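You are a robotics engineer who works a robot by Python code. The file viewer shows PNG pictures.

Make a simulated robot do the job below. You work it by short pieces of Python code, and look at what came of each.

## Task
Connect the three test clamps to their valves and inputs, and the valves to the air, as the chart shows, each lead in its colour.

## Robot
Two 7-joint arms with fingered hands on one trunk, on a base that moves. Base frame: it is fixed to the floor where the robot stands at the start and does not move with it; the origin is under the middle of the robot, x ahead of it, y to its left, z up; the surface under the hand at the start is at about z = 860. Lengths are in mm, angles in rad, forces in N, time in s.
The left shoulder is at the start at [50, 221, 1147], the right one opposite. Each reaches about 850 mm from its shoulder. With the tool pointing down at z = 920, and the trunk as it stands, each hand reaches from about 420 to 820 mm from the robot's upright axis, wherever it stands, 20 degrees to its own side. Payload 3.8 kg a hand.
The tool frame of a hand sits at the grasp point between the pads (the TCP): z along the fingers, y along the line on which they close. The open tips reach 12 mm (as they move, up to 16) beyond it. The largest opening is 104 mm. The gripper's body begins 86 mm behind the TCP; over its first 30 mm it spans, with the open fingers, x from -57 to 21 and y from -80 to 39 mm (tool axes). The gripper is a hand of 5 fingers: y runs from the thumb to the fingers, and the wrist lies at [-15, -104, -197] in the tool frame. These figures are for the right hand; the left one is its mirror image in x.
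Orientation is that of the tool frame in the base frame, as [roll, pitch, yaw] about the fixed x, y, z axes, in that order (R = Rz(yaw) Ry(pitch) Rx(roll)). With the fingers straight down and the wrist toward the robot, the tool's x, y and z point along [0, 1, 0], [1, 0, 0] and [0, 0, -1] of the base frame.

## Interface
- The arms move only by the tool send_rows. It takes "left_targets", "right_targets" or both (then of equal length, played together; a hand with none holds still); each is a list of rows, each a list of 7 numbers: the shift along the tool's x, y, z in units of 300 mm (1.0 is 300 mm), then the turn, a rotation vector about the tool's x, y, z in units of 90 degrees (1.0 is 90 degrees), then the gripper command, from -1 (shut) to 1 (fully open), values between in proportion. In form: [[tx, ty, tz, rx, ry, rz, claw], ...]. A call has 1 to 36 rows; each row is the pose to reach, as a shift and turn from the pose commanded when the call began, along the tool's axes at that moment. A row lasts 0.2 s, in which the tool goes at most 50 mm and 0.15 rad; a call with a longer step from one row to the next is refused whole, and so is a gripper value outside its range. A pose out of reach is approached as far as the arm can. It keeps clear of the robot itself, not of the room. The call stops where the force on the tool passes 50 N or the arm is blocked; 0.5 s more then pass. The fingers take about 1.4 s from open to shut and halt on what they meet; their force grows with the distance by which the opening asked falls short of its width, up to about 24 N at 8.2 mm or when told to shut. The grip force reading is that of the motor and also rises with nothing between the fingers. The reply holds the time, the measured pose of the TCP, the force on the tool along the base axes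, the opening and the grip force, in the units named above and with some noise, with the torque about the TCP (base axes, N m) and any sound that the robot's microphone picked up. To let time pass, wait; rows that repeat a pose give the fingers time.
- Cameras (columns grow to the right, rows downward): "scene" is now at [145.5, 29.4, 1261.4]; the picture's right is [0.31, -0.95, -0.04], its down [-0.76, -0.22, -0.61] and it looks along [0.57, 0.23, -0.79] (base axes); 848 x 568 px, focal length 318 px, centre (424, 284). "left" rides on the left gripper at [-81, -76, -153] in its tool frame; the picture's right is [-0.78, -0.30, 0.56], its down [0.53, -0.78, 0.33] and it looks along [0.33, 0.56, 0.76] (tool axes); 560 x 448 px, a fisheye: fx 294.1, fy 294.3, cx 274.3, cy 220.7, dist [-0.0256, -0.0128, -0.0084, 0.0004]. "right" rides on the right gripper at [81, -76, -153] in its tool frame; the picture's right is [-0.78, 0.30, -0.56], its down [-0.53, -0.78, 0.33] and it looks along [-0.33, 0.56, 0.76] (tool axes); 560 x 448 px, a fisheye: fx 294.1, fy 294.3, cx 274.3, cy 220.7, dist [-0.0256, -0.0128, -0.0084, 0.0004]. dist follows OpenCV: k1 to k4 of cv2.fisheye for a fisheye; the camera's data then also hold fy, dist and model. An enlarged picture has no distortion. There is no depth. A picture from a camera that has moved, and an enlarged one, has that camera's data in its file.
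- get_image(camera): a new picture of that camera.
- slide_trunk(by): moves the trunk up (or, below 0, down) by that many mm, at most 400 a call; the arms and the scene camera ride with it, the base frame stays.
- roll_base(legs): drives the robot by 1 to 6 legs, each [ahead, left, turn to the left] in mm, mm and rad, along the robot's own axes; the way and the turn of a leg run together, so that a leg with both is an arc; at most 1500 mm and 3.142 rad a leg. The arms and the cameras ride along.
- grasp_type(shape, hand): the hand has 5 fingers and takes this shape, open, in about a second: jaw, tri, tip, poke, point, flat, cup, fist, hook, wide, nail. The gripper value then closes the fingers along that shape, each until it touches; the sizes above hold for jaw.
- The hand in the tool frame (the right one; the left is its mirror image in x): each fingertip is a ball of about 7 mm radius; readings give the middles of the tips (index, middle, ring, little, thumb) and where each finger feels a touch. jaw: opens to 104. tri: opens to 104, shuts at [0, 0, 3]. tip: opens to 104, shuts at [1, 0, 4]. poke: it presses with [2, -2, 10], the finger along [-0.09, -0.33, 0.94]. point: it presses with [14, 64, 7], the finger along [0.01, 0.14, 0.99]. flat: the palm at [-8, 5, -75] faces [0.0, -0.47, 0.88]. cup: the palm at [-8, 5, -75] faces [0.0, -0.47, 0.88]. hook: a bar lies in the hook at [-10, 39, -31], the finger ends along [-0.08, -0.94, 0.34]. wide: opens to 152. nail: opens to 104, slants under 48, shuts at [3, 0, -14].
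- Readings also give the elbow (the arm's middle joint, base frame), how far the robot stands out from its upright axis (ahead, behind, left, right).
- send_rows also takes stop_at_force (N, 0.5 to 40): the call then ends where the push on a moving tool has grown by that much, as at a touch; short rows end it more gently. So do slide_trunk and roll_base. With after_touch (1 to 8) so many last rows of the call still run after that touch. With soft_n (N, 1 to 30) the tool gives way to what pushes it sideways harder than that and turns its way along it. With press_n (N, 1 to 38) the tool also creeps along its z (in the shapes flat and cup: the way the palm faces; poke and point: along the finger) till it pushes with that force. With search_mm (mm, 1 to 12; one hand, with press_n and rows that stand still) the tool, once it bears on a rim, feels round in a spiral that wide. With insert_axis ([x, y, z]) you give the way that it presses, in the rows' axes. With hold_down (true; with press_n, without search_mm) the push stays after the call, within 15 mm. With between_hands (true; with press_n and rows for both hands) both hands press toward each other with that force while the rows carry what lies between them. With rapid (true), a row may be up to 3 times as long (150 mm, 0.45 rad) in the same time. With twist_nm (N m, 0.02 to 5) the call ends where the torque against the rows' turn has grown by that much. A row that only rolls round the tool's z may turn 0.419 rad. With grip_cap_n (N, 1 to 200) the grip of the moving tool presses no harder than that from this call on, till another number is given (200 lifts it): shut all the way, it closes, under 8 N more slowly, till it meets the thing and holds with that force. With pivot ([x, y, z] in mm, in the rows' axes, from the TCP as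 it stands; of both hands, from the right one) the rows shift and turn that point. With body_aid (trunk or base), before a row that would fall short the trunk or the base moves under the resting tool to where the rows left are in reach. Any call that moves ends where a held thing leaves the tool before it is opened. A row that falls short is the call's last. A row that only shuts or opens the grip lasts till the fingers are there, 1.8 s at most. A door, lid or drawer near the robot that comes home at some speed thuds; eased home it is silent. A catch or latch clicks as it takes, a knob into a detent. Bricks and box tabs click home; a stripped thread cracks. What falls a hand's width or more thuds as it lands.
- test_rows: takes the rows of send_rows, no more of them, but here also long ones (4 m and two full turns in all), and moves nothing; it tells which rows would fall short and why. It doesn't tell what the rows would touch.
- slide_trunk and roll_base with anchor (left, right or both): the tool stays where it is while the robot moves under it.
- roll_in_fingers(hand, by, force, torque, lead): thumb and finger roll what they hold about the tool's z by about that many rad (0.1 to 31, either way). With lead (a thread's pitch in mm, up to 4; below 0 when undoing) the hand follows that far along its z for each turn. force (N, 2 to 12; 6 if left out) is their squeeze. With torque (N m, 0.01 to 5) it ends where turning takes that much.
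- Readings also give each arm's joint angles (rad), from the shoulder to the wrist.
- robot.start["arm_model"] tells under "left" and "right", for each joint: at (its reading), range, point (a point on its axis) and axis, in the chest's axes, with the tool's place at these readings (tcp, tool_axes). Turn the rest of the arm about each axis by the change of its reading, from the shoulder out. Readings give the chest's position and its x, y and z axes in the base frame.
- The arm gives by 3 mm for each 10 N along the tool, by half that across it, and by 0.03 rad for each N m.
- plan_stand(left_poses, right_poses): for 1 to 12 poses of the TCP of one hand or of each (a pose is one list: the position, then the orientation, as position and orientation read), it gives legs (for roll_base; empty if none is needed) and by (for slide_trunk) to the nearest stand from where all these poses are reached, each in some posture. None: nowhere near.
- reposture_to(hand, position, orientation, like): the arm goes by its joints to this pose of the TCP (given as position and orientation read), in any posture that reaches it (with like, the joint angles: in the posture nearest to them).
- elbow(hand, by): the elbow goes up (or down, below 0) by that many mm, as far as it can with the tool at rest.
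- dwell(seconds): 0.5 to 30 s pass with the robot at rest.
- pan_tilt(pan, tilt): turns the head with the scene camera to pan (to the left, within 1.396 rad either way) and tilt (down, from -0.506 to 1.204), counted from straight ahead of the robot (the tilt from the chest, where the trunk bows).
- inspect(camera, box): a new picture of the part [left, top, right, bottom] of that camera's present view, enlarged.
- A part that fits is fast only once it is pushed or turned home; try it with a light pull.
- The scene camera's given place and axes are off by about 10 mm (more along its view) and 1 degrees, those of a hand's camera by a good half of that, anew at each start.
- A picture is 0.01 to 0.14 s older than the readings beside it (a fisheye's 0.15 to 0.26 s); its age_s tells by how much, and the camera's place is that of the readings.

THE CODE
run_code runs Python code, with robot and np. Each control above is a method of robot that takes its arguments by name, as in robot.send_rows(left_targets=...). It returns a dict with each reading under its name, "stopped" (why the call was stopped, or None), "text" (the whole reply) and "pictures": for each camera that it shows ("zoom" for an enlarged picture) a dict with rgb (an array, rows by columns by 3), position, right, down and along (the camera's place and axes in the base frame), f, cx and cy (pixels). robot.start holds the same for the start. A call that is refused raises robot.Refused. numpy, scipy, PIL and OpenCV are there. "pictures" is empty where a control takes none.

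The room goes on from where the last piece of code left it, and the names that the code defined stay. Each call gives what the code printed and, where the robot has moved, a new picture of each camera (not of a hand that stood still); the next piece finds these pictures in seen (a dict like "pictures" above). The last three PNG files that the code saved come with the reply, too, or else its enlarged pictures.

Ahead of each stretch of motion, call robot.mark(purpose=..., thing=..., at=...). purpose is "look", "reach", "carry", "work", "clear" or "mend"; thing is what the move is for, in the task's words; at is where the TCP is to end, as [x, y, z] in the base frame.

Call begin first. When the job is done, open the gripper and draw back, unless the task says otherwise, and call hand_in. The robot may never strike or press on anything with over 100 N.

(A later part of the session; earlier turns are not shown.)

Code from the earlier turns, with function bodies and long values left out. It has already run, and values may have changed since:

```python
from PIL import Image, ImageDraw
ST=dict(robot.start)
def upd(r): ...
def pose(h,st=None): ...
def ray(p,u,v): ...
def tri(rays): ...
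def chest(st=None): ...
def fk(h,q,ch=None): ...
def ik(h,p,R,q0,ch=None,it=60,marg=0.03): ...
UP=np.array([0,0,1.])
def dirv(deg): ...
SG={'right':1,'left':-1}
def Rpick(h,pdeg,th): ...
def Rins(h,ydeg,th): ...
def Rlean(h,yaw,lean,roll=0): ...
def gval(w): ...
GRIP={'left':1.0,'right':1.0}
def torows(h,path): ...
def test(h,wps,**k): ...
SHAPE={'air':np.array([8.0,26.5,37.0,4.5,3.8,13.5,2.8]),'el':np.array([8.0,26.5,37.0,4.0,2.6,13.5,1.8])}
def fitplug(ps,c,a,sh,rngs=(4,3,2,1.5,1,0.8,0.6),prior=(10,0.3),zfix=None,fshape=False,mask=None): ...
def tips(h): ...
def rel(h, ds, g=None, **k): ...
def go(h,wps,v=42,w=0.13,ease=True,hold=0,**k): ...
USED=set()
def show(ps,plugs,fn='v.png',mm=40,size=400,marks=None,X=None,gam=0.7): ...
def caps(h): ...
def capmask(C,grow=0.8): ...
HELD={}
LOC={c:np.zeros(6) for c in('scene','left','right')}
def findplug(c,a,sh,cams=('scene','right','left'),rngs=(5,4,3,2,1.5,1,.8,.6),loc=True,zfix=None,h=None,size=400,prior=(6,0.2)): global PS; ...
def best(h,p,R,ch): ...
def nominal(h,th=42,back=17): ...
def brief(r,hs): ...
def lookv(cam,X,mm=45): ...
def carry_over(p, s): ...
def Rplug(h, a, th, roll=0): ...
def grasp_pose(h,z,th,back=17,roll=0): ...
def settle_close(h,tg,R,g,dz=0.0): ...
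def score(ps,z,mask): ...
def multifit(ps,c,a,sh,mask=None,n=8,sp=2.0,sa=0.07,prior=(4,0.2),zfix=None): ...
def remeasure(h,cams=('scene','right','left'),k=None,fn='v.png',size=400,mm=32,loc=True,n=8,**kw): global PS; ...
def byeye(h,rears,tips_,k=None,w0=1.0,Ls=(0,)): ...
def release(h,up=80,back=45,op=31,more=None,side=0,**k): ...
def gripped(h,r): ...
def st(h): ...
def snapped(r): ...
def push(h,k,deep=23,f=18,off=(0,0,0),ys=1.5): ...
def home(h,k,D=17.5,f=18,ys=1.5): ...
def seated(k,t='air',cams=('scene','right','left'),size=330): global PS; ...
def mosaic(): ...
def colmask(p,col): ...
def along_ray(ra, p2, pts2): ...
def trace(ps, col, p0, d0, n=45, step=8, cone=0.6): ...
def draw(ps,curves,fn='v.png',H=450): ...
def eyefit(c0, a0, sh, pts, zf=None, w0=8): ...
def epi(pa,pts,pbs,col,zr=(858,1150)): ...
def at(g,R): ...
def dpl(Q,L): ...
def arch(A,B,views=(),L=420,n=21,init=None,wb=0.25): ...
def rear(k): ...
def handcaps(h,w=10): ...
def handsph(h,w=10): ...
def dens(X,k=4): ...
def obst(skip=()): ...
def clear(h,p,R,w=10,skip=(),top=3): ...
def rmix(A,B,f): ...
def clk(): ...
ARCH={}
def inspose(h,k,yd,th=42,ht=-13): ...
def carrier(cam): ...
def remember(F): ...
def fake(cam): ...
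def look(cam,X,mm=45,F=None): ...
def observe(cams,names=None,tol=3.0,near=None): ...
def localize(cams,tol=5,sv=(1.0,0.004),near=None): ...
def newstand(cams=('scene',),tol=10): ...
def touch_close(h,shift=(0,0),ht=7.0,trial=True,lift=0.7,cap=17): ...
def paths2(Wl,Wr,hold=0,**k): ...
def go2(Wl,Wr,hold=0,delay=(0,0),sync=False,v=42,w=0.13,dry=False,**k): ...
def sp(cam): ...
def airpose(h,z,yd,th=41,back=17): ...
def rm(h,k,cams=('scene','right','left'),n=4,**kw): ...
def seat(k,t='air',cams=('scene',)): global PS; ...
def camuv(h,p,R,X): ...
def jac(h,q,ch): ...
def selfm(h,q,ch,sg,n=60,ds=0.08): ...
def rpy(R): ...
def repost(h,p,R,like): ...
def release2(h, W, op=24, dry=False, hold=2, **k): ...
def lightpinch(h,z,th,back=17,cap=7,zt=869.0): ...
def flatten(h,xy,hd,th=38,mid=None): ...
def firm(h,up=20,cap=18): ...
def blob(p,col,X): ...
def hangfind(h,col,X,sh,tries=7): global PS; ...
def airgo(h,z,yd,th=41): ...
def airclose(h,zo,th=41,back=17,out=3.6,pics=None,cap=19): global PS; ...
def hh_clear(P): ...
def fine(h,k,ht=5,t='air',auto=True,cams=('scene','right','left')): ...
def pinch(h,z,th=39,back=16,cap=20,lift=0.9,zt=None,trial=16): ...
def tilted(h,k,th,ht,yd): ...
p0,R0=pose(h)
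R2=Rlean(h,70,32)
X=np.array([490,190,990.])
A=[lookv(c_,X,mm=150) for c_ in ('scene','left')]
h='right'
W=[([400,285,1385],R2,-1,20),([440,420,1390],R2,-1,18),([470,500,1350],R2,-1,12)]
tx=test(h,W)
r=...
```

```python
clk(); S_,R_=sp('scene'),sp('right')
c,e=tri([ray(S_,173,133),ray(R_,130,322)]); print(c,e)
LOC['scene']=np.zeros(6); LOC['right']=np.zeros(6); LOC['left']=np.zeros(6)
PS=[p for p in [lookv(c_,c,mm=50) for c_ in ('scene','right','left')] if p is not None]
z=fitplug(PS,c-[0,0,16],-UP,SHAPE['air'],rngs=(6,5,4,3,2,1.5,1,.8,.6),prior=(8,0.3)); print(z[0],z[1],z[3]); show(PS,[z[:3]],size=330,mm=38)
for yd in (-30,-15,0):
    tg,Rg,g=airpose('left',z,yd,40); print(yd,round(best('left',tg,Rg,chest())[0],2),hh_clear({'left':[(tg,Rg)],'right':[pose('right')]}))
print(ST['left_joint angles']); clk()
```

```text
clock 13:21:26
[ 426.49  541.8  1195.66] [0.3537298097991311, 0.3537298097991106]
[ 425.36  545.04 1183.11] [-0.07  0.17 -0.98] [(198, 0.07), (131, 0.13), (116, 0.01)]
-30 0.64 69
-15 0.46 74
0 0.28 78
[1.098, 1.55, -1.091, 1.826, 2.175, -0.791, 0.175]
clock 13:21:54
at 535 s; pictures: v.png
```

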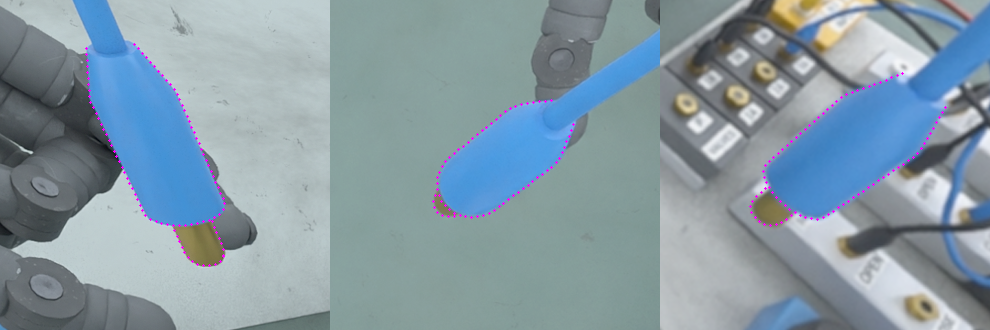

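```python
clk(); h='left'
def toolfit(h,zo,back,out):
    global PS
    LOC[h]=np.zeros(6); PS=[lookv(h,zo[0]-10*zo[1])]; z=fitplug(PS,zo[0],zo[1],zo[2],rngs=(3,2,1.5,1,.8,.6),prior=(2.0,0.01),mask=capmask(caps(h)))
    p,R=pose(h); c=R.T@(z[0]-p); a=R.T@z[1]; n=np.array([SG[h]*a[2],0,-SG[h]*a[0]]); n/=np.linalg.norm(n); f=np.array(ST[h+'_fingertips'])[[0,4]].mean(0)
    g=c-back*a; e_t=g-f; e_t=e_t-(e_t@n)*n+(g@n-out)*n; print('tool face',c,'out',round(c@n,2),'shift tool',e_t,z[3])
    t=tips(h); show(PS,[z[:3]],size=330,mm=38,marks={'i':t[0],'t':t[1]},fn='w.png')
    return R@e_t,c@n-out,(z[3][0][0]>50 and z[3][0][1]<0.15),R@n
def airclose(h,zo,th=41,back=17,out=3.0,cap=19):
    for it in range(3):
        e,eo,ok,n=toolfit(h,zo,back,out)
        if not ok or np.abs(e).max()>6: print('NOT CLOSED'); return
        if abs(eo)<0.7 and np.abs(e).max()<3.0 or it==2: break
        r=rel(h,[e*0.6,e,e,e],g=gval(24))
    r=rel(h,[[0,0,0]]*2,g=-1,grip_cap_n=cap); st(h); t=r.get(h+'_touch')
    if t and t[0] and t[4]: nt=pose(h)[1].T@n; print('touch out',np.round([np.array(t[0])@nt,np.array(t[4])@nt],2))
    HELD[h]=nominal(h,th,back)+(zo[2],); return r
tg,Rg,g=airpose(h,z,-28,40); hh=SG[h]*np.cross(UP,dirv(-28)); pre=tg-48*hh
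qb=best(h,pre,Rg,chest())[1]; print(qb)
qe,e_=ik(h,pre,Rg,np.array([1.2,1.15,-0.9,2.1,1.8,-0.8,0.5]),chest()); print(qe,e_)
q=np.array(ST['left_joint angles']); X=np.array([fk(h,q+f*(qe-q))[0] for f in np.linspace(0,1,7)]); print(np.round(X))
if np.linalg.norm(X-g,axis=1).min()>40:
    robot.mark(purpose='reach',thing='blue lead',at=tg.tolist())
    r=repost(h,pre,Rg,qe)
    r=go(h,[(tg,Rg,gval(28),13)],hold=2,grip_cap_n=200)
    r=airclose(h,z,th=40)
clk()
```

```text
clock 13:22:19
[ 1.26  1.38 -0.91  1.74  2.06 -1.36  0.21]
[ 1.19  1.37 -0.83  1.74  2.04 -1.37  0.22] 8.413199689466718e-06
[[ 490.  599. 1130.]
 [ 485.  593. 1142.]
 [ 479.  588. 1155.]
 [ 472.  585. 1167.]
 [ 466.  584. 1179.]
 [ 458.  585. 1191.]
 [ 451.  587. 1203.]]
left t 536.5 p [450.8, 586.8, 1202.6] F [0.1, -0.1, 0.1] w 33.4 g 0.2 q [1.28, 1.38, -0.94, 1.74, 2.06, -1.35, 0.21]
    {'stops so far': 1}
left t 538.4 p [429.4, 545.8, 1203.3] F [0.2, 0.5, 0.0] w 29.3 g 0.0 q [1.27, 1.4, -0.93, 1.9, 2.04, -1.28, 0.34]
    {'stops so far': 1}
  err [1.28 1.57 0.75] [-0.09 -0.08  0.15]
tool face [11.13  0.21 19.87] out 4.21 shift tool [0.69 0.99 2.71] [(96, 0.04)]
left t 539.5 p [428.0, 542.5, 1198.2] F [0.9, 0.3, -0.4] w 24.7 g 0.1 q [1.26, 1.4, -0.93, 1.9, 2.03, -1.27, 0.34]
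    {'stops so far': 1}
tool face [10.56 -2.54 16.59] out 2.64 shift tool [ 0.18 -1.75 -0.35] [(80, 0.04)]
left t 541.9 p [428.0, 542.5, 1198.4] F [0.8, 0.8, 0.2] w 10.2 g 9.1 q [1.26, 1.4, -0.93, 1.9, 2.03, -1.27, 0.34]
    {'left_touch': [[-0.6, 6.6, 4.3], None, None, None, [-0.1, -7.7, 3.2]], 'stops so far': 1}
  tips [-1.0, 12.2, 4.8] [0.0, -14.5, 2.9]
touch out [3.23 2.14]
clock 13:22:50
at 542 s; pictures: scene, left, w.png
```

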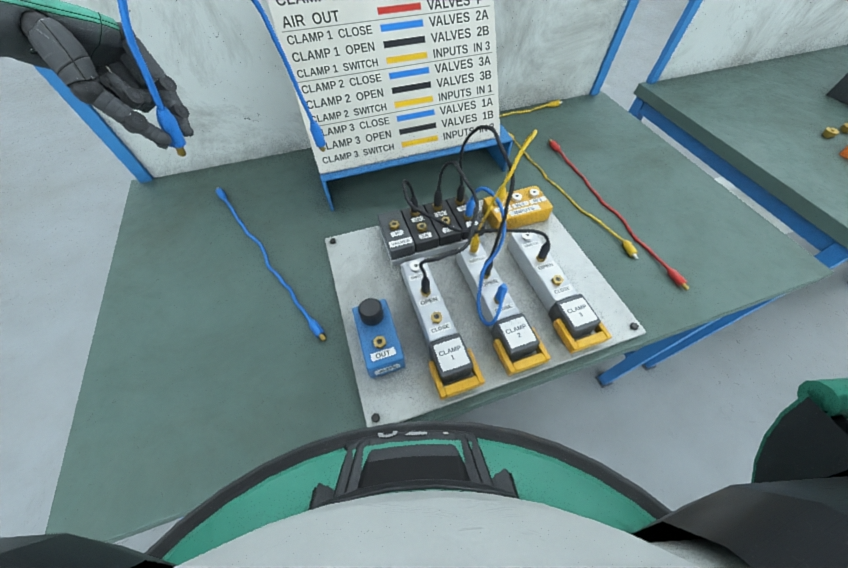

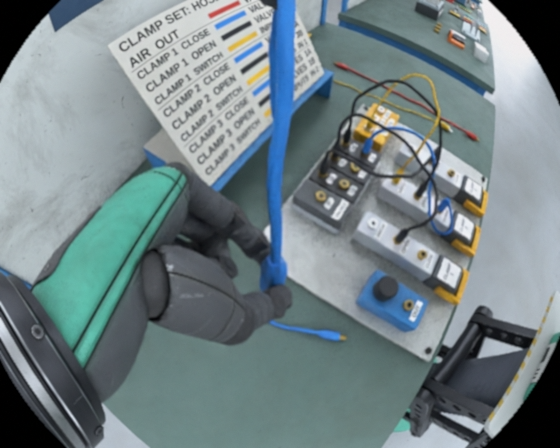

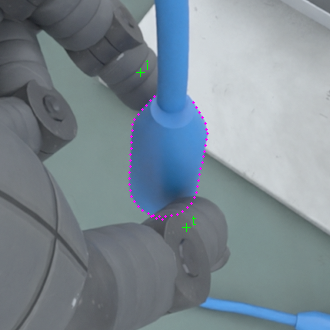

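```python
clk(); p0,R0=pose(h); t=tips(h).mean(0); tl=R0.T@(t-p0); R1=airpose(h,z,-28,33)[1]; nb=R0@np.array([-0.77,0,0.64])
robot.mark(purpose='mend',thing='blue lead',at=p0.tolist())
P=[(p0,R0,gval(23)),(t+0.5*nb-rmix(R0,R1,0.5)@tl,rmix(R0,R1,0.5),gval(23))]+[(t+0.9*nb-R1@tl,R1,gval(23))]*3
r=upd(robot.send_rows(**{h+'_targets':torows(h,P)},grip_cap_n=200)); GRIP[h]=gval(23); brief(r,[h])
r=airclose(h,z,th=33,out=1.9,cap=19); clk()
```

```text
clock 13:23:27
left t 544.6 p [427.4, 542.1, 1198.8] F [-0.3, 0.3, 0.1] w 22.6 g 0.1 q [1.3, 1.37, -0.92, 1.94, 1.92, -1.33, 0.37]
    {'stops so far': 1}
tool face [10.21 -0.47 16.91] out 0.65 shift tool [ 0.99  0.24 -0.77] [(82, 0.03)]
left t 546.2 p [428.5, 542.6, 1199.8] F [-0.3, -0.2, -0.1] w 23.1 g 0.0 q [1.3, 1.36, -0.92, 1.93, 1.92, -1.33, 0.36]
    {'stops so far': 1}
tool face [ 8.38 -1.64 18.31] out 2.97 shift tool [-0.83 -0.87  0.68] [(78, 0.04)]
left t 547.6 p [427.1, 542.9, 1199.5] F [-0.5, -0.2, 0.3] w 23.1 g 0.1 q [1.3, 1.37, -0.92, 1.94, 1.93, -1.33, 0.36]
    {'stops so far': 1}
tool face [ 9.09 -0.79 16.23] out 1.21 shift tool [-0.09 -0.11 -1.41] [(82, 0.04)]
left t 549.1 p [427.1, 542.8, 1199.5] F [-0.3, 0.0, 0.0] w 9.9 g 11.0 q [1.3, 1.37, -0.92, 1.94, 1.93, -1.33, 0.36]
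    {'left_touch': [[-0.2, 6.3, 2.6], None, None, None, [0.9, -10.1, 1.4]], 'stops so far': 1}
  tips [-0.6, 9.7, 3.8] [-0.2, -13.7, 2.9]
touch out [1.58 0.01]
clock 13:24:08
at 549 s; pictures: scene, left, w.png
```

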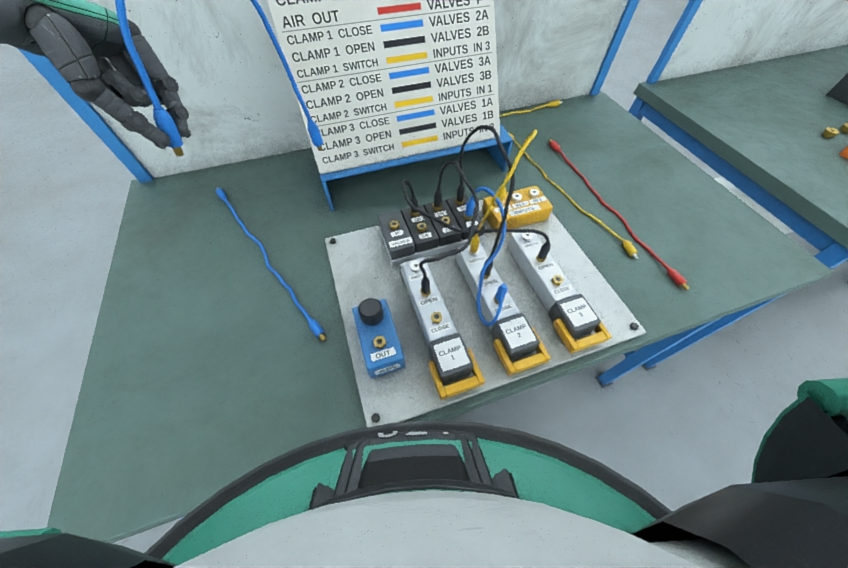

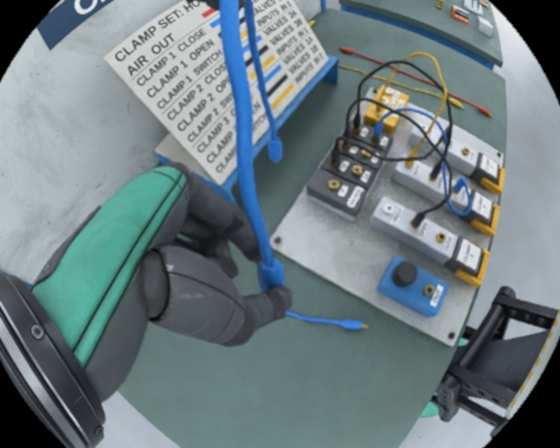

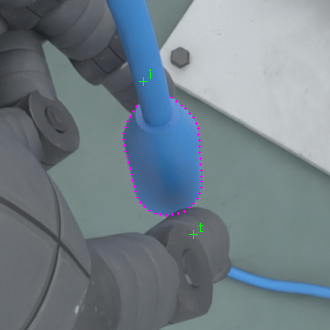

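```python
clk(); HELD['left']=nominal('left',33,17)+(SHAPE['air'],)
pr0,Rr0=pose('right'); pl0,Rl0=pose('left'); Ra=Rins('right',25,42); Rt=Rpick('left',20,-10)
W1=[([505,480,1300],Rr0,-1,18),([520,478,1240],Rr0,-1,15)]
P1={'left':[(pl0,Rl0)]*2,'right':[(np.array(w[0],float),w[1]) for w in W1]}; print(hh_clear(P1),[round(np.linalg.norm(np.array(w[0])-(pl0+[0,0,20]))) for w in W1]); tx=test('right',W1); print(tx[:100])
if tx.startswith('every') and hh_clear(P1)>30:
    robot.mark(purpose='mend',thing='blue lead',at=[520,478,1240])
    r=go('right',W1)
    p0,R0=pose('right'); zv=R0[:,2]
    robot.mark(purpose='clear',thing='blue lead',at=[510,400,1230])
    r=rel('right',[[0,0,0],-12*zv,-30*zv,-55*zv,-75*zv],g=gval(30),grip_cap_n=200); st('left'); print(r.get('left_touch'),r['left_grip_force'])
clk()
```

```text
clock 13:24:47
52 [128, 115]
every row is in reach
right fingertips at the last pose, as now bent (base frame): [[519.0, 481.0, 1
right t 551.5 p [520.9, 477.5, 1241.4] F [1.0, -0.3, -0.5] w 0.0 g 8.3 q [1.74, 0.32, -1.52, 1.42, 2.08, -0.51, -0.42]
    {'left_touch': [[-0.1, 5.8, 3.7], None, None, None, [-0.2, -9.3, 2.3]], 'stops so far': 1}
  err [ 0.9 -0.5  1.4] [0.04 0.11 0.06]
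right t 553.8 p [506.6, 439.6, 1303.0] F [-0.2, 0.3, 1.2] w 31.2 g 0.1 q [1.82, 0.43, -1.45, 1.48, 2.1, -0.63, -0.37]
    {'left_touch': [[0.3, 7.6, 1.9], None, None, None, [-0.1, -8.7, 1.8]], 'stops so far': 1}
  tips [-0.8, 11.2, 4.3] [-1.7, -13.9, 1.5]
[[0.3, 7.6, 1.9], None, None, None, [-0.1, -8.7, 1.8]] 8.4
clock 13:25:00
at 554 s; pictures: scene, right
```

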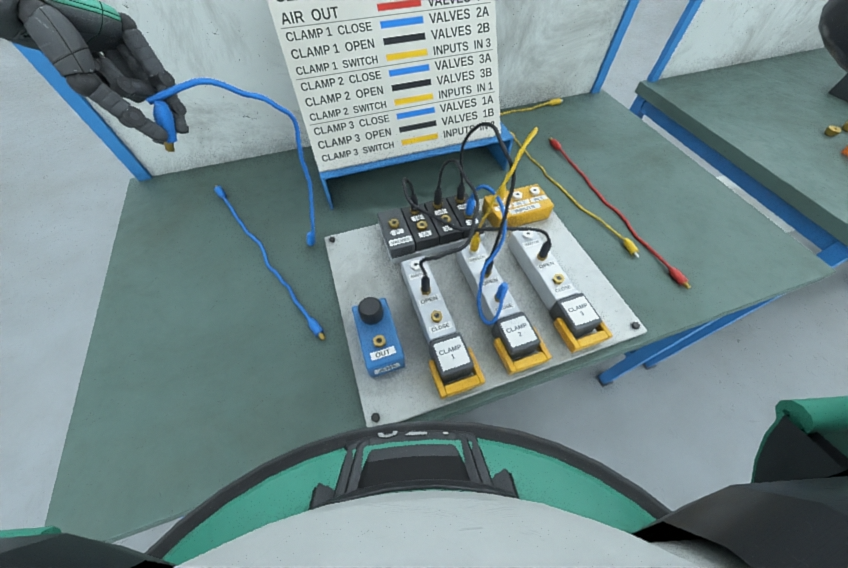

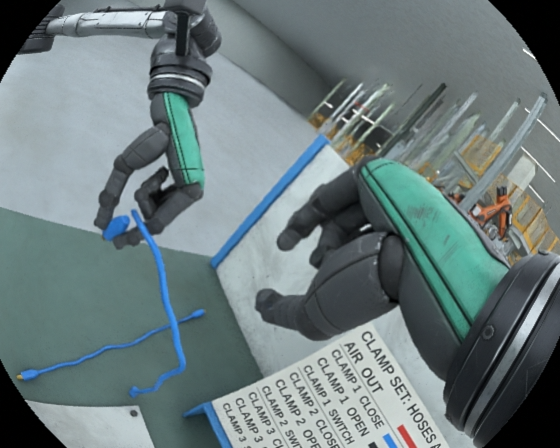

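```python
clk(); pl0,Rl0=pose('left'); Rt=Rpick('left',30,-5); Ra=Rins('right',25,42); X_=520
Wl=[([480,590,1240],rmix(Rl0,Rt,0.4),-1,30),([X_,585,1290],rmix(Rl0,Rt,0.9),-1,25),([X_,580,1305],Rt,-1,8),([X_,580,1352],Rt,-1,5),([X_,580,1380],Rt,-1,16),([X_,580,1530],Rt,-1,32)]
Wr=[([500,370,1270],rmix(pose('right')[1],Ra,0.6),gval(34),25),([505,400,1170],Ra,gval(34),25),([X_-10,455,1115],Ra,gval(34),20)]
P,ok=go2(Wl,Wr,sync=False,dry=True); print(hh_clear(P))
if ok and hh_clear(P)>35:
    robot.mark(purpose='carry',thing='blue lead',at=[X_,580,1530])
    r=go2(Wl,Wr,sync=False,hold=0); st('left')
    z=hangfind('right','blue',[490,565,1075],SHAPE['air'],tries=10)
clk()
```

```text
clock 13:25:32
35 rows every row is in reach
left 
95
left t 563.4 p [518.9, 578.7, 1527.8] F [-0.4, -0.4, 0.3] w 0.3 g 8.9 q [1.66, 1.1, -0.77, 2.1, 0.75, -1.22, -0.77]
right t 563.4 p [508.5, 454.9, 1116.9] F [0.6, 0.3, 0.1] w 33.5 g 0.2 q [1.78, 0.31, -1.87, 1.43, 2.12, -0.46, 0.56]
    {'left_touch': [[-3.1, 2.6, -23.7], [8.6, 6.7, -29.0], None, None, [3.5, -4.7, -20.5]], 'stops so far': 1}
  tips [-6.2, -0.9, 2.7] [4.0, -3.4, 2.2]
moved None
moved 19.992280316205385
moved 15.03188200051939
moved 7.86794830721525
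moved 13.980803907398414
moved 6.04768561785263
moved 1.0855711987314405
moved 7.922915081551719
moved 2.0282792582014504
moved 10.934297587040243
blob [ 471.27  572.1  1101.38] [3.368309870503585, 3.368309870503305]
[ 471.99  571.95 1085.98] [ 0.03  0.01 -1.  ] [(178, 0.01), (87, 0.14)]
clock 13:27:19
at 582 s; pictures: scene, right, left, v.png
```

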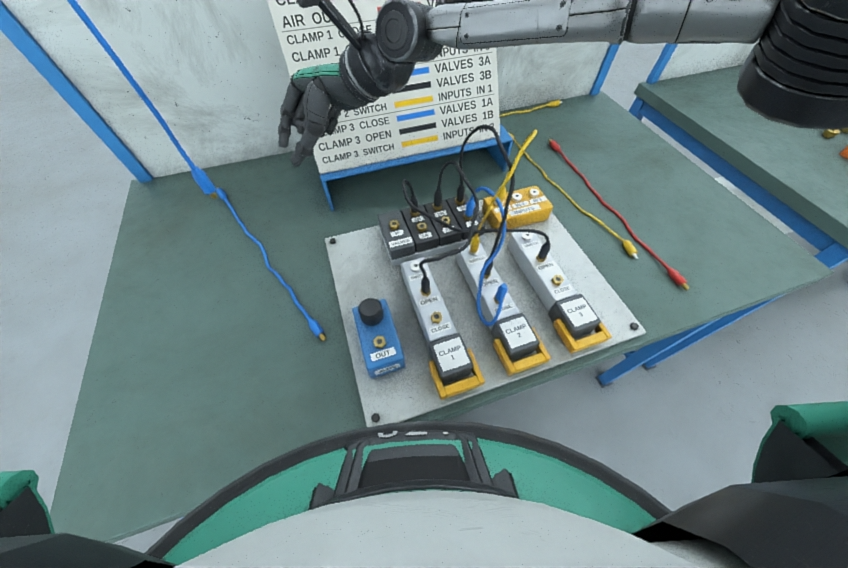

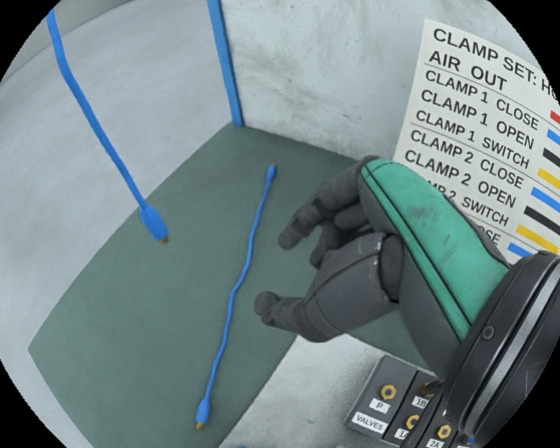

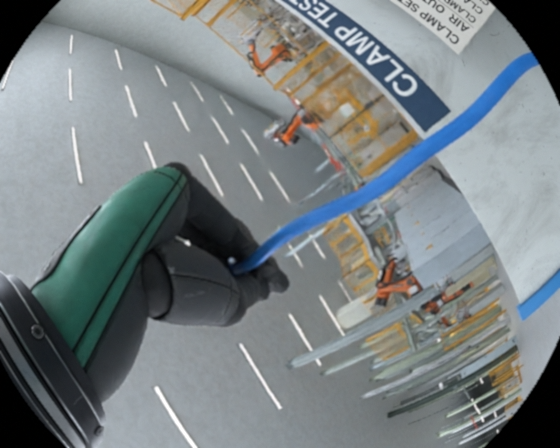

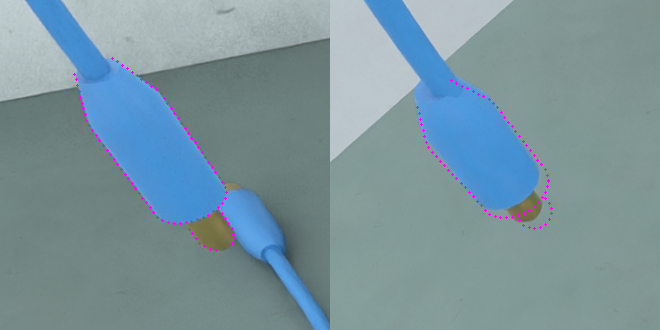

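```python
clk(); r=upd(robot.dwell(seconds=2))
z=hangfind('right','blue',[472,570,1100],SHAPE['air'],tries=8)
if min(x[0] for x in z[3])>70 and max(x[1] for x in z[3])<0.2:
    if airgo('right',z,25,40): r=airclose('right',z,th=40,out=3.0)
clk()
```

```text
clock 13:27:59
moved None
moved 0.03317933242845221
blob [ 472.77  577.17 1100.11] [0.07650010345680411, 0.07650010345696827]
[ 472.88  577.16 1083.26] [ 0.    0.01 -1.  ] [(182, 0.0), (148, 0.0)]
right t 586.2 p [474.9, 574.8, 1102.4] F [0.1, 0.3, -0.9] w 30.5 g 0.1 q [1.87, -0.04, -2.01, 1.31, 2.01, -0.31, 0.9]
    {'left_touch': [[1.1, 2.2, -21.6], [8.9, 4.8, -31.4], None, None, [5.9, -4.2, -23.9]], 'stops so far': 1}
  err [ 0.87  0.31 -0.29] [0.01 0.31 0.02]
tool face [-9.77 -0.   19.44] out 6.53 shift tool [1.21 1.53 3.82] [(105, 0.04)]
right t 588.1 p [474.9, 578.8, 1101.6] F [0.2, -0.2, 0.7] w 23.8 g 0.1 q [1.84, -0.04, -1.98, 1.29, 1.95, -0.34, 0.94]
    {'left_touch': [[0.5, 2.1, -22.2], [8.7, 4.3, -30.9], None, None, [4.3, -4.2, -24.1]], 'stops so far': 1}
tool face [-11.9   -0.86  14.7 ] out -2.17 shift tool [-3.88 -1.88 -3.54] [(39, 0.14)]
NOT CLOSED
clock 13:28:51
at 589 s; pictures: scene, right, v.png, w.png
```

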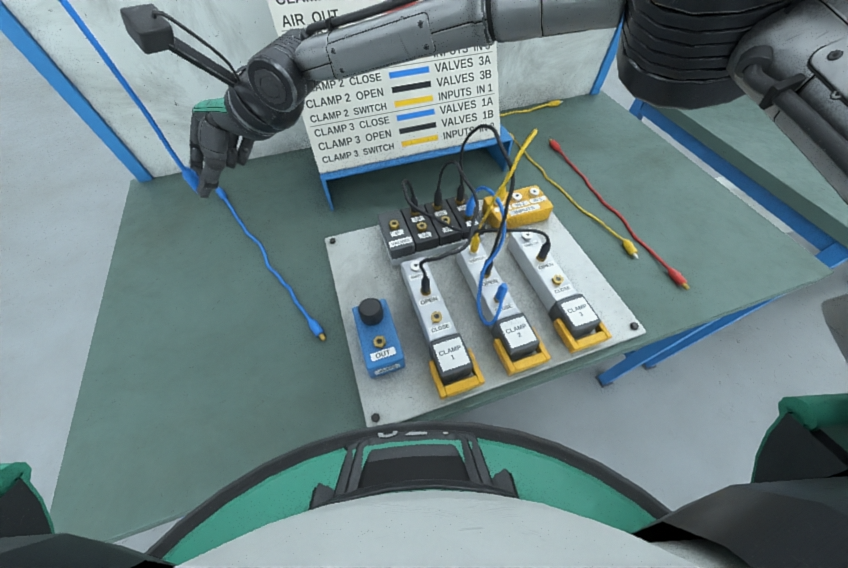

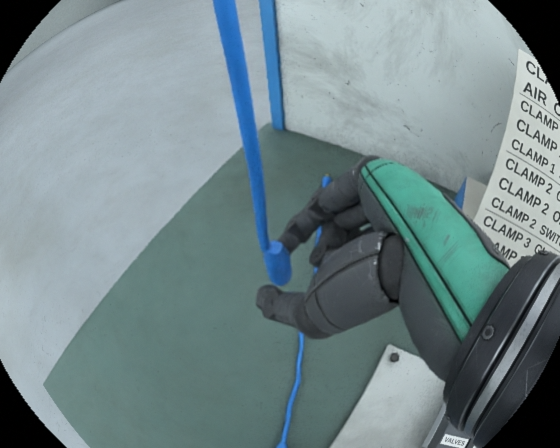

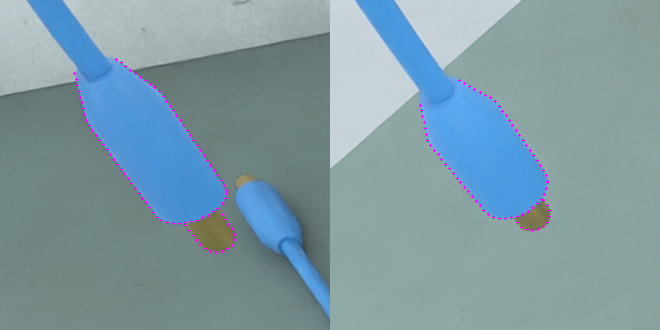

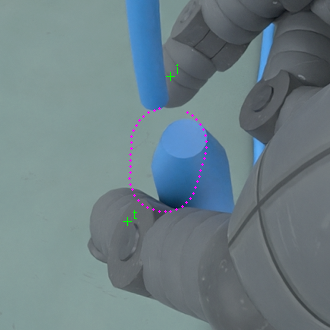

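```python
clk()
def still(cam,X,col,n=8):
    prev=None
    for i in range(n):
        p=lookv(cam,X); m=colmask(p,col); 
        if prev is not None:
            d=(m^prev).sum()/max(m.sum(),1); print('diff',round(d,3))
            if d<0.025: return True
            if d>0.2: upd(robot.dwell(seconds=1.5))
        prev=m
    return False
if still('right',z[0]+[0,0,15],'blue'): r=airclose('right',z,th=40,out=3.0)
clk()
```

```text
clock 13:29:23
diff 0.152
diff 0.265
diff 0.678
diff 0.394
diff 0.68
diff 1.329
diff 0.385
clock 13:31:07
at 605 s; pictures: scene, 3799_zoom.png, 3801_zoom.png, 3803_zoom.png
```

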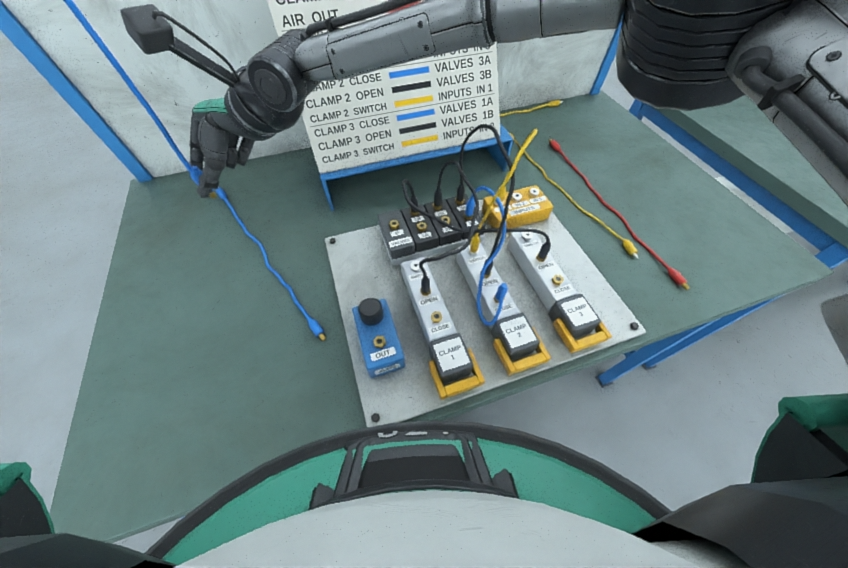

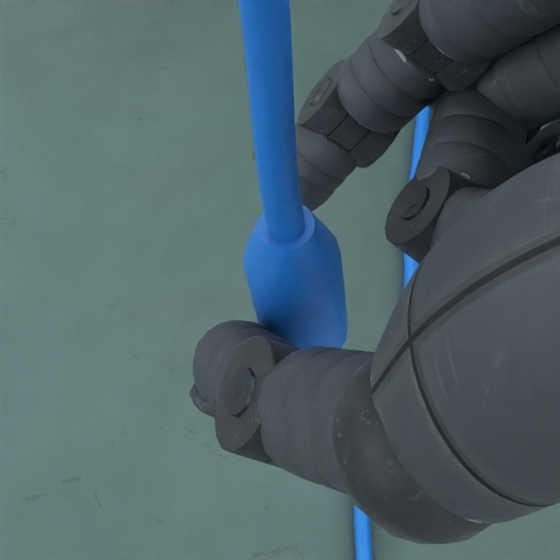

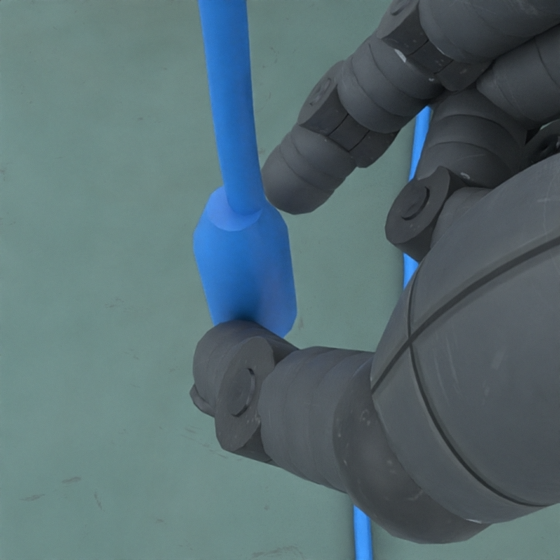

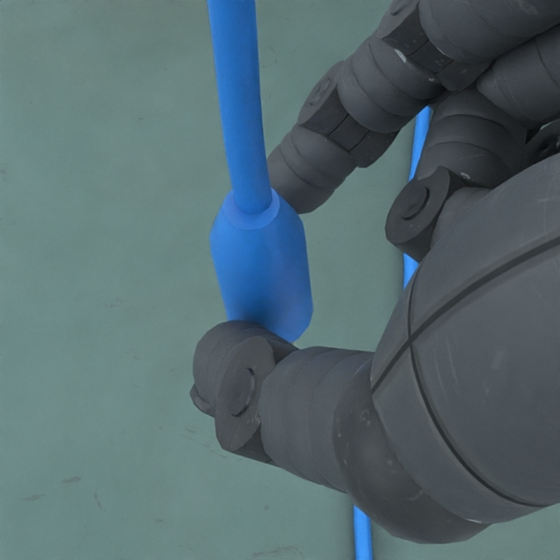

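```python
clk(); h='right'
r=rel(h,[[0,0,0]]*2,g=-1,grip_cap_n=3); st(h); t=r.get('right_touch'); nt=np.array([0.766,0,0.643])
if t and t[0] and t[4]: print('touch out',np.round([np.array(t[0])@nt,np.array(t[4])@nt],2))
e,eo,ok,n=toolfit(h,z,17,3.0); clk()
```

```text
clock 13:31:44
right t 609.6 p [475.2, 577.7, 1100.4] F [-1.0, 0.3, 0.2] w 11.7 g 2.9 q [1.84, -0.04, -1.98, 1.29, 1.95, -0.34, 0.94]
    {'left_touch': [[0.3, 2.2, -22.4], [8.8, 4.4, -31.3], None, None, [6.2, -3.6, -24.2]], 'right_touch': [[0.3, 7.2, 3.3], None, None, None, [-1.3, -7.6, 2.3]], 'stops so far': 1}
  tips [0.9, 12.6, 3.8] [-0.5, -15.4, 2.9]
touch out [2.35 0.48]
tool face [-11.73   0.57  13.93] out 0.52 shift tool [-1.08  2.15 -2.51] [(75, 0.04)]
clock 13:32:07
at 610 s; pictures: scene, right, w.png
```

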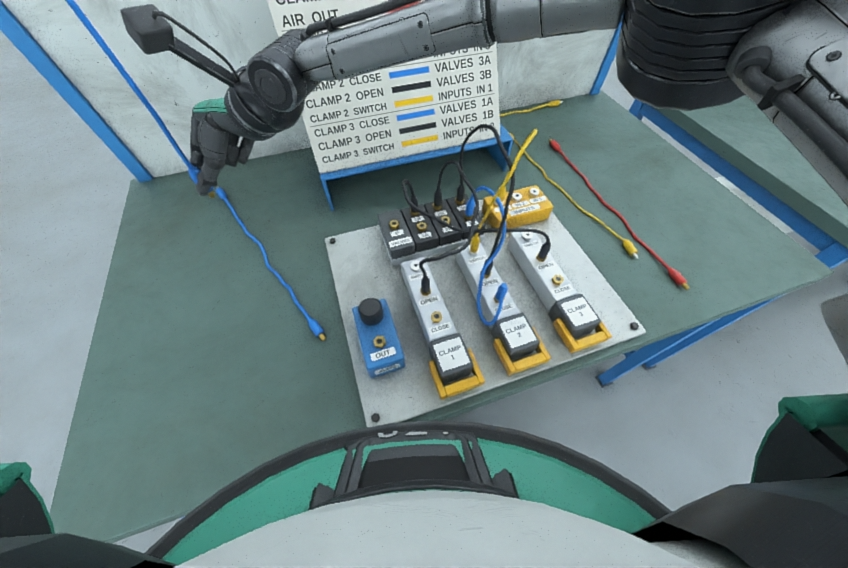

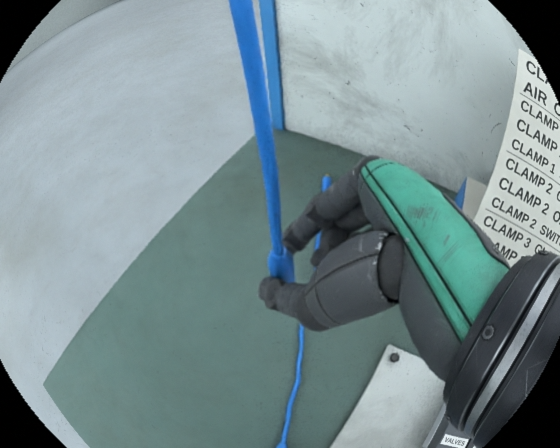

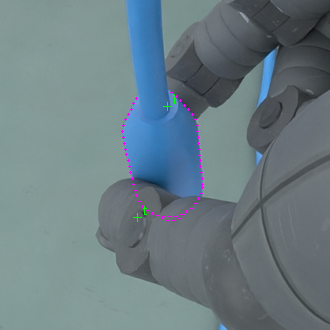

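```python
clk(); nb=pose(h)[1]@nt; nb[2]=0; nb/=np.linalg.norm(nb)
r=rel(h,[nb*1.5,nb*2.6,nb*2.6,nb*2.6,nb*1.2,nb*0,nb*0,nb*0],g=[-1,-1,-1]+[gval(21)]*5)
e1,eo1,ok1,n=toolfit(h,z,17,3.0); e2,eo2,ok2,n=toolfit(h,z,17,3.0)
if ok2 and abs(eo1-eo2)<0.9:
    if abs(eo2)>0.9: r=rel(h,[n*eo2*0.5]+[n*eo2*0.8]*2,g=gval(21))
    r=rel(h,[[0,0,0]]*2,g=-1,grip_cap_n=19); st(h); t=r.get('right_touch'); print('touch out',np.round([np.array(t[0])@nt,np.array(t[4])@nt],2))
    e,eo,ok,n=toolfit(h,z,17,3.0)
clk()
```

```text
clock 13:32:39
right t 612.4 p [475.0, 578.2, 1100.3] F [-0.5, -0.3, -0.9] w 20.5 g 0.1 q [1.76, -0.02, -1.88, 1.29, 1.78, -0.4, 1.0]
    {'left_touch': [[-0.3, 1.6, -21.7], [8.3, 4.3, -30.9], None, None, [5.4, -4.1, -25.4]], 'stops so far': 1}
tool face [-13.72   1.79  12.1 ] out -2.91 shift tool [-3.58 -0.51 -4.95] [(78, 0.08)]
tool face [-9.1  -1.68 16.15] out 3.91 shift tool [ 1.73 -1.21 -0.58] [(75, 0.04)]
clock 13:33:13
at 614 s; pictures: scene, right, w.png
```

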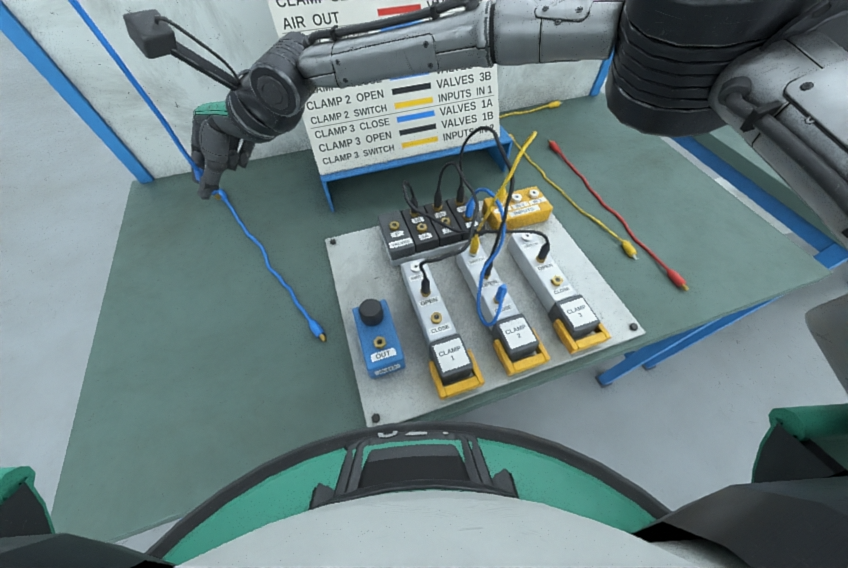

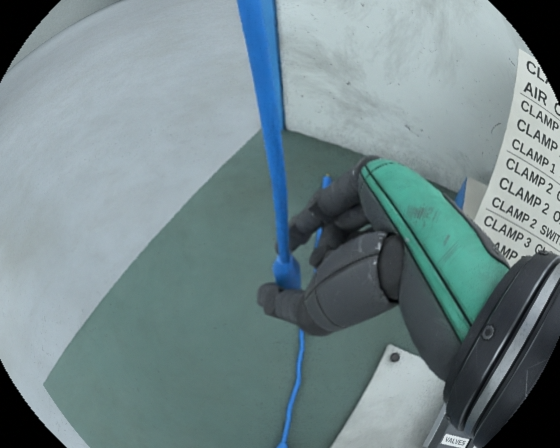

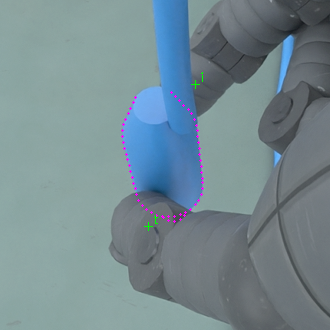

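```python
clk()
ARCH['O1-2B']=np.array([rear('O1'),[372,285,985],[385,235,1020],[410,205,1050],[470,210,1095],[530,220,1070],[560,226,1010],rear('2B')]); ARCH.pop('C1-2A',None)
def armclear(h,q,ch=None):
    P_=fk(h,q,ch)[2]; el,wr=P_[3],P_[5]; X=np.array([el+f*(wr-el) for f in np.linspace(0,1,12)]); O,L=obst(); D=np.linalg.norm(X[:,None]-O[None,:,:3],axis=-1)-np.linspace(55,35,12)[:,None]; j=D.min(0).argmin(); return L[j],int(D.min())
pr0,Rr0=pose('right'); pl0,Rl0=pose('left'); d=np.array([0,0,-214.])
q,e_=ik('right',pr0+d,Rr0,np.array(ST['right_joint angles']),chest()); print(q,e_,armclear('right',q),clear('right',pr0+d,Rr0,w=24))
Wl=[(pl0+d+[0,0,25],Rl0,-1,30),(pl0+d,Rl0,-1,6)]; Wr=[(pr0+d+[0,0,25],Rr0,gval(30),30),(pr0+d,Rr0,gval(30),6)]
P,ok=go2(Wl,Wr,dry=True)
if ok and armclear('right',q)[1]>0:
    robot.mark(purpose='mend',thing='blue lead',at=(pr0+d).tolist())
    r=go2(Wl,Wr,hold=4)
    z=findplug(np.array([473,577,872.]),-UP,SHAPE['air'],cams=('scene','right'),h='right',loc=False,prior=(6,0.25),size=360); print(tips('right').mean(0),z[0]-17*z[1])
clk()
```

```text
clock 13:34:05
[ 1.23 -0.15 -1.89  0.88  1.8  -0.25  0.53] 0.000349950350657071 ('O1-2B', 52) {'O3-1B': ('w', 90), 'O1-2B': ('w', 104), 'nutP': ('w', 113)}
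12 rows every row is in reach
left 
left t 620.7 p [518.4, 579.4, 1316.2] F [-0.1, -0.2, -1.2] w 0.3 g 13.1 q [1.26, 1.48, -1.08, 2.46, 0.1, -0.94, -0.16]
right t 620.7 p [475.9, 579.4, 887.2] F [-0.4, 0.1, 0.7] w 27.6 g 0.2 q [1.07, -0.12, -1.58, 0.89, 1.44, -0.4, 0.56]
    {'left_touch': [None, [8.6, 1.3, -32.4], None, None, [3.2, -4.3, -25.6]], 'stops so far': 1}
face [472.3  577.63 871.33] axis [ 0.05  0.02 -1.  ] deg 20.6 [(65, 0.14), (79, 0.07)]
[473.94 580.77 885.22] [471.42 577.3  888.31]
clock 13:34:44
at 621 s; pictures: scene, right, left, v.png
```

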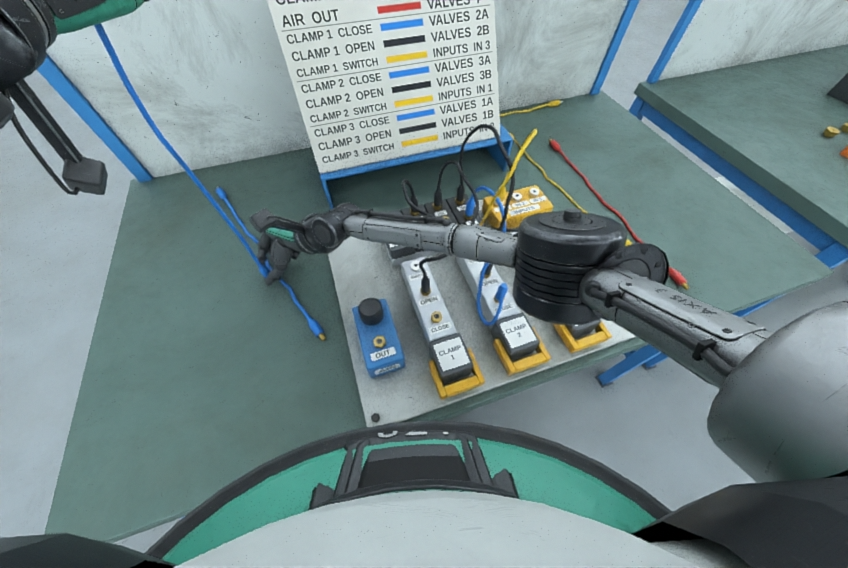

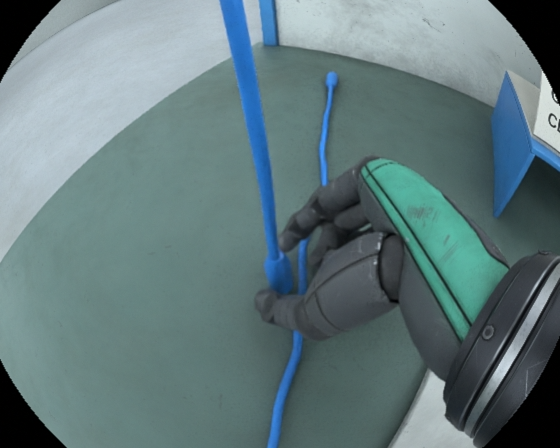

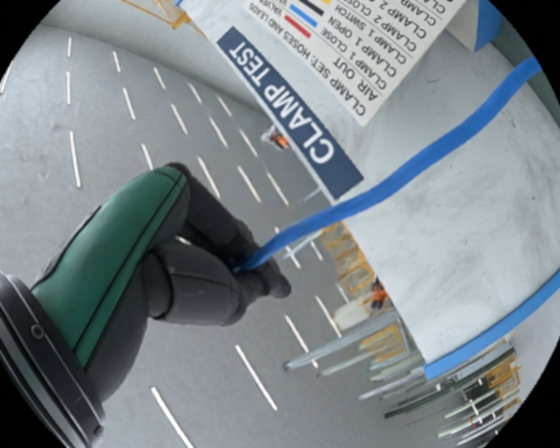

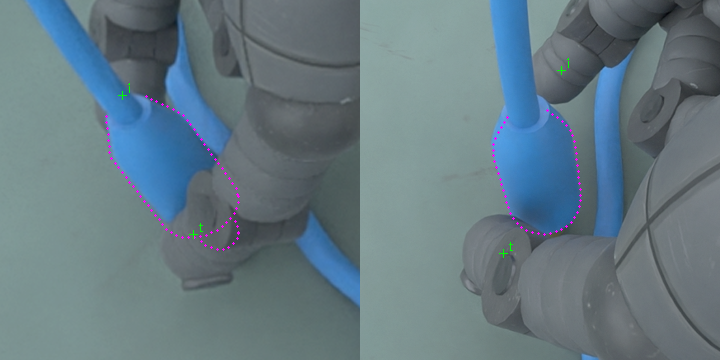

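```python
clk(); r=airclose('right',z,th=40,out=2.9); e,eo,ok,n=toolfit('right',z,17,3.0); clk()
```

```text
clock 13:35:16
tool face [-11.06  -3.69  13.15] out 0.94 shift tool [-0.26 -2.09 -2.59] [(97, 0.03)]
right t 621.6 p [475.2, 576.0, 887.7] F [-0.3, 0.7, 0.4] w 25.7 g 0.0 q [1.08, -0.11, -1.59, 0.91, 1.42, -0.4, 0.58]
    {'left_touch': [None, [8.6, 1.0, -32.0], None, None, None], 'stops so far': 1}
tool face [-11.01   0.94  15.46] out 2.5 shift tool [ 0.16  1.36 -0.76] [(96, 0.04)]
right t 622.9 p [475.3, 576.0, 887.7] F [-0.3, 0.1, -0.4] w 12.0 g 19.6 q [1.08, -0.11, -1.59, 0.91, 1.42, -0.4, 0.58]
    {'left_touch': [None, [8.6, 0.9, -33.3], None, None, None], 'right_touch': [[-0.1, 8.2, 3.5], None, None, None, [-1.1, -6.9, 1.7]], 'stops so far': 1}
  tips [1.7, 12.2, 4.0] [-0.2, -12.0, 1.3]
touch out [2.32 0.36]
tool face [-11.25   2.    14.3 ] out 1.61 shift tool [-0.81  1.6  -1.16] [(65, 0.04)]
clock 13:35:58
at 623 s; pictures: scene, right, w.png
```

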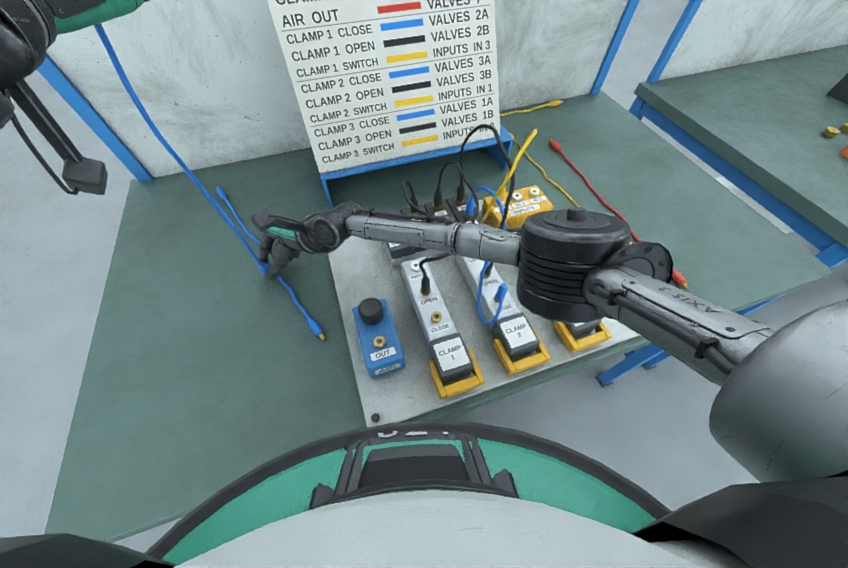

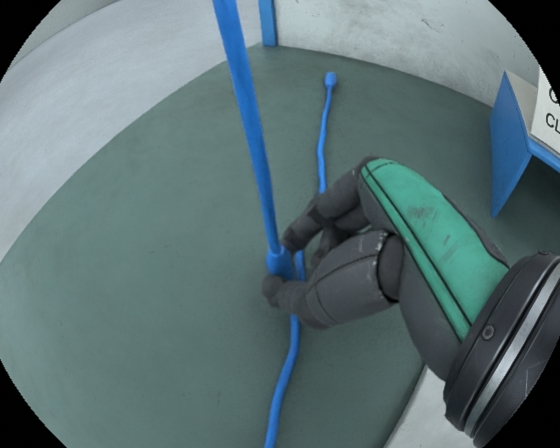

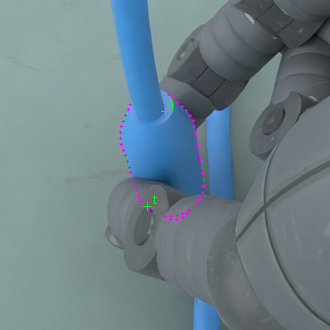

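```python
clk(); HELD['right']=(np.array([-11.2,1.0,15.0]),np.array([-0.643,0.0,0.766]),SHAPE['air'])
pr0,Rr0=pose('right'); pl0,Rl0=pose('left'); Rtr=Rpick('right',20,-5); Rlw=Rins('left',-10,38)
Wl=[([550,700,1270],rmix(Rl0,Rlw,0.3),-1,36),([530,770,1120],rmix(Rl0,Rlw,0.7),-1,36),([480,720,980],Rlw,-1,32),([450,606,899],Rlw,-1,22)]
Wr=[([478,530,960],rmix(Rr0,Rtr,0.1),-1,30),([490,470,1110],rmix(Rr0,Rtr,0.5),-1,36),([490,510,1260],rmix(Rr0,Rtr,0.9),-1,32),([483,622,1335],Rtr,-1,22)]
P,ok=go2(Wl,Wr,sync=True,dry=True); D=[int(np.linalg.norm(x[0]-y[0])) for x,y in zip(P['left'],P['right'])]; print(D,hh_clear(P)); print([clear('right',q_[0],q_[1],top=1) for q_ in P['right'][::4]]); clk()
```

```text
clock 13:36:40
27 rows every row is in reach
left 
[413, 385, 362, 346, 335, 329, 311, 296, 286, 282, 284, 287, 289, 290, 286, 288, 298, 315, 337, 350, 353, 362, 375, 392, 413, 430, 437] 129
[{'O3-1B': ('w', 83)}, {'O3-1B': ('w', 94)}, {'O3-1B': ('w', 131)}, {'O3-1B': ('t', 156)}, {'O1-2B': ('c', 193)}, {'O3-1B': ('c', 201)}, {'O3-1B': ('c', 254)}]
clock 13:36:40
at 623 s; pictures: scene
```

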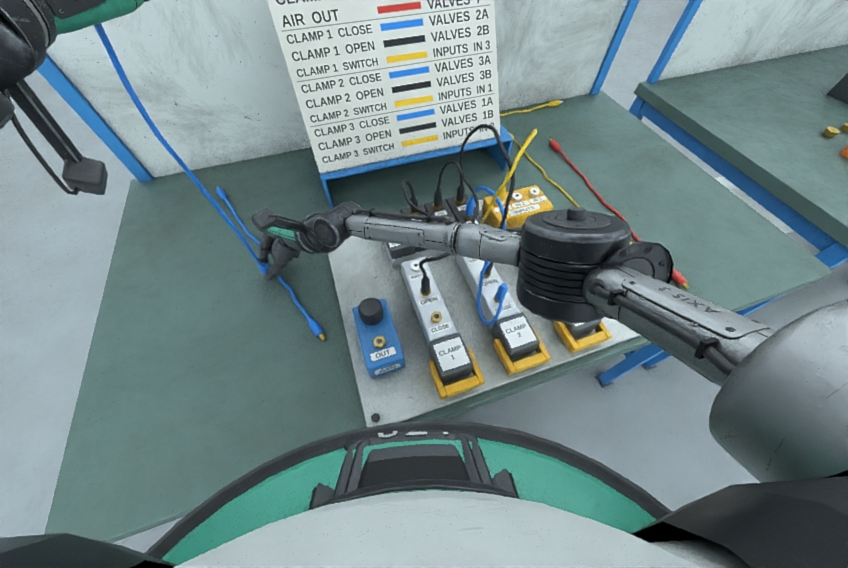

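```python
clk(); robot.mark(purpose='mend',thing='blue lead',at=[450,606,899])
r=go2(Wl,Wr,sync=True); st('right')
hh=SG['left']*np.cross(UP,dirv(-10))
if not r['stopped']:
    r=rel('left',[[0,0,0],-hh*12,-hh*30+[0,0,4],-hh*50+[0,0,8],-hh*58+[0,0,8],-hh*58+[0,0,8],-hh*58+[0,0,8]],g=gval(36),grip_cap_n=200)
clk()
```

```text
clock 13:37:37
left t 629.0 p [450.9, 604.8, 897.7] F [-0.3, 0.0, -1.1] w 0.3 g 8.9 q [0.87, 1.43, -1.46, 1.7, 2.56, -0.36, -0.55]
right t 629.0 p [482.9, 621.2, 1335.7] F [-0.4, -0.7, -0.5] w 10.7 g 18.5 q [1.92, -0.04, -1.69, 1.58, -0.06, -0.53, 0.34]
    {'right_touch': [[-0.1, 8.3, 2.4], None, None, None, [0.2, -6.5, 1.9]], 'stops so far': 1}
  tips [1.7, 12.2, 4.0] [0.8, -12.5, 2.1]
left t 631.5 p [461.6, 663.1, 905.9] F [0.1, 0.0, -0.8] w 36.7 g 0.0 q [0.83, 1.45, -1.38, 1.56, 2.68, -0.53, -0.68]
    {'right_touch': [[0.2, 7.7, 2.6], None, None, None, [0.2, -7.3, 1.8]], 'stops so far': 1}
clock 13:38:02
at 632 s; pictures: scene, right, left
```

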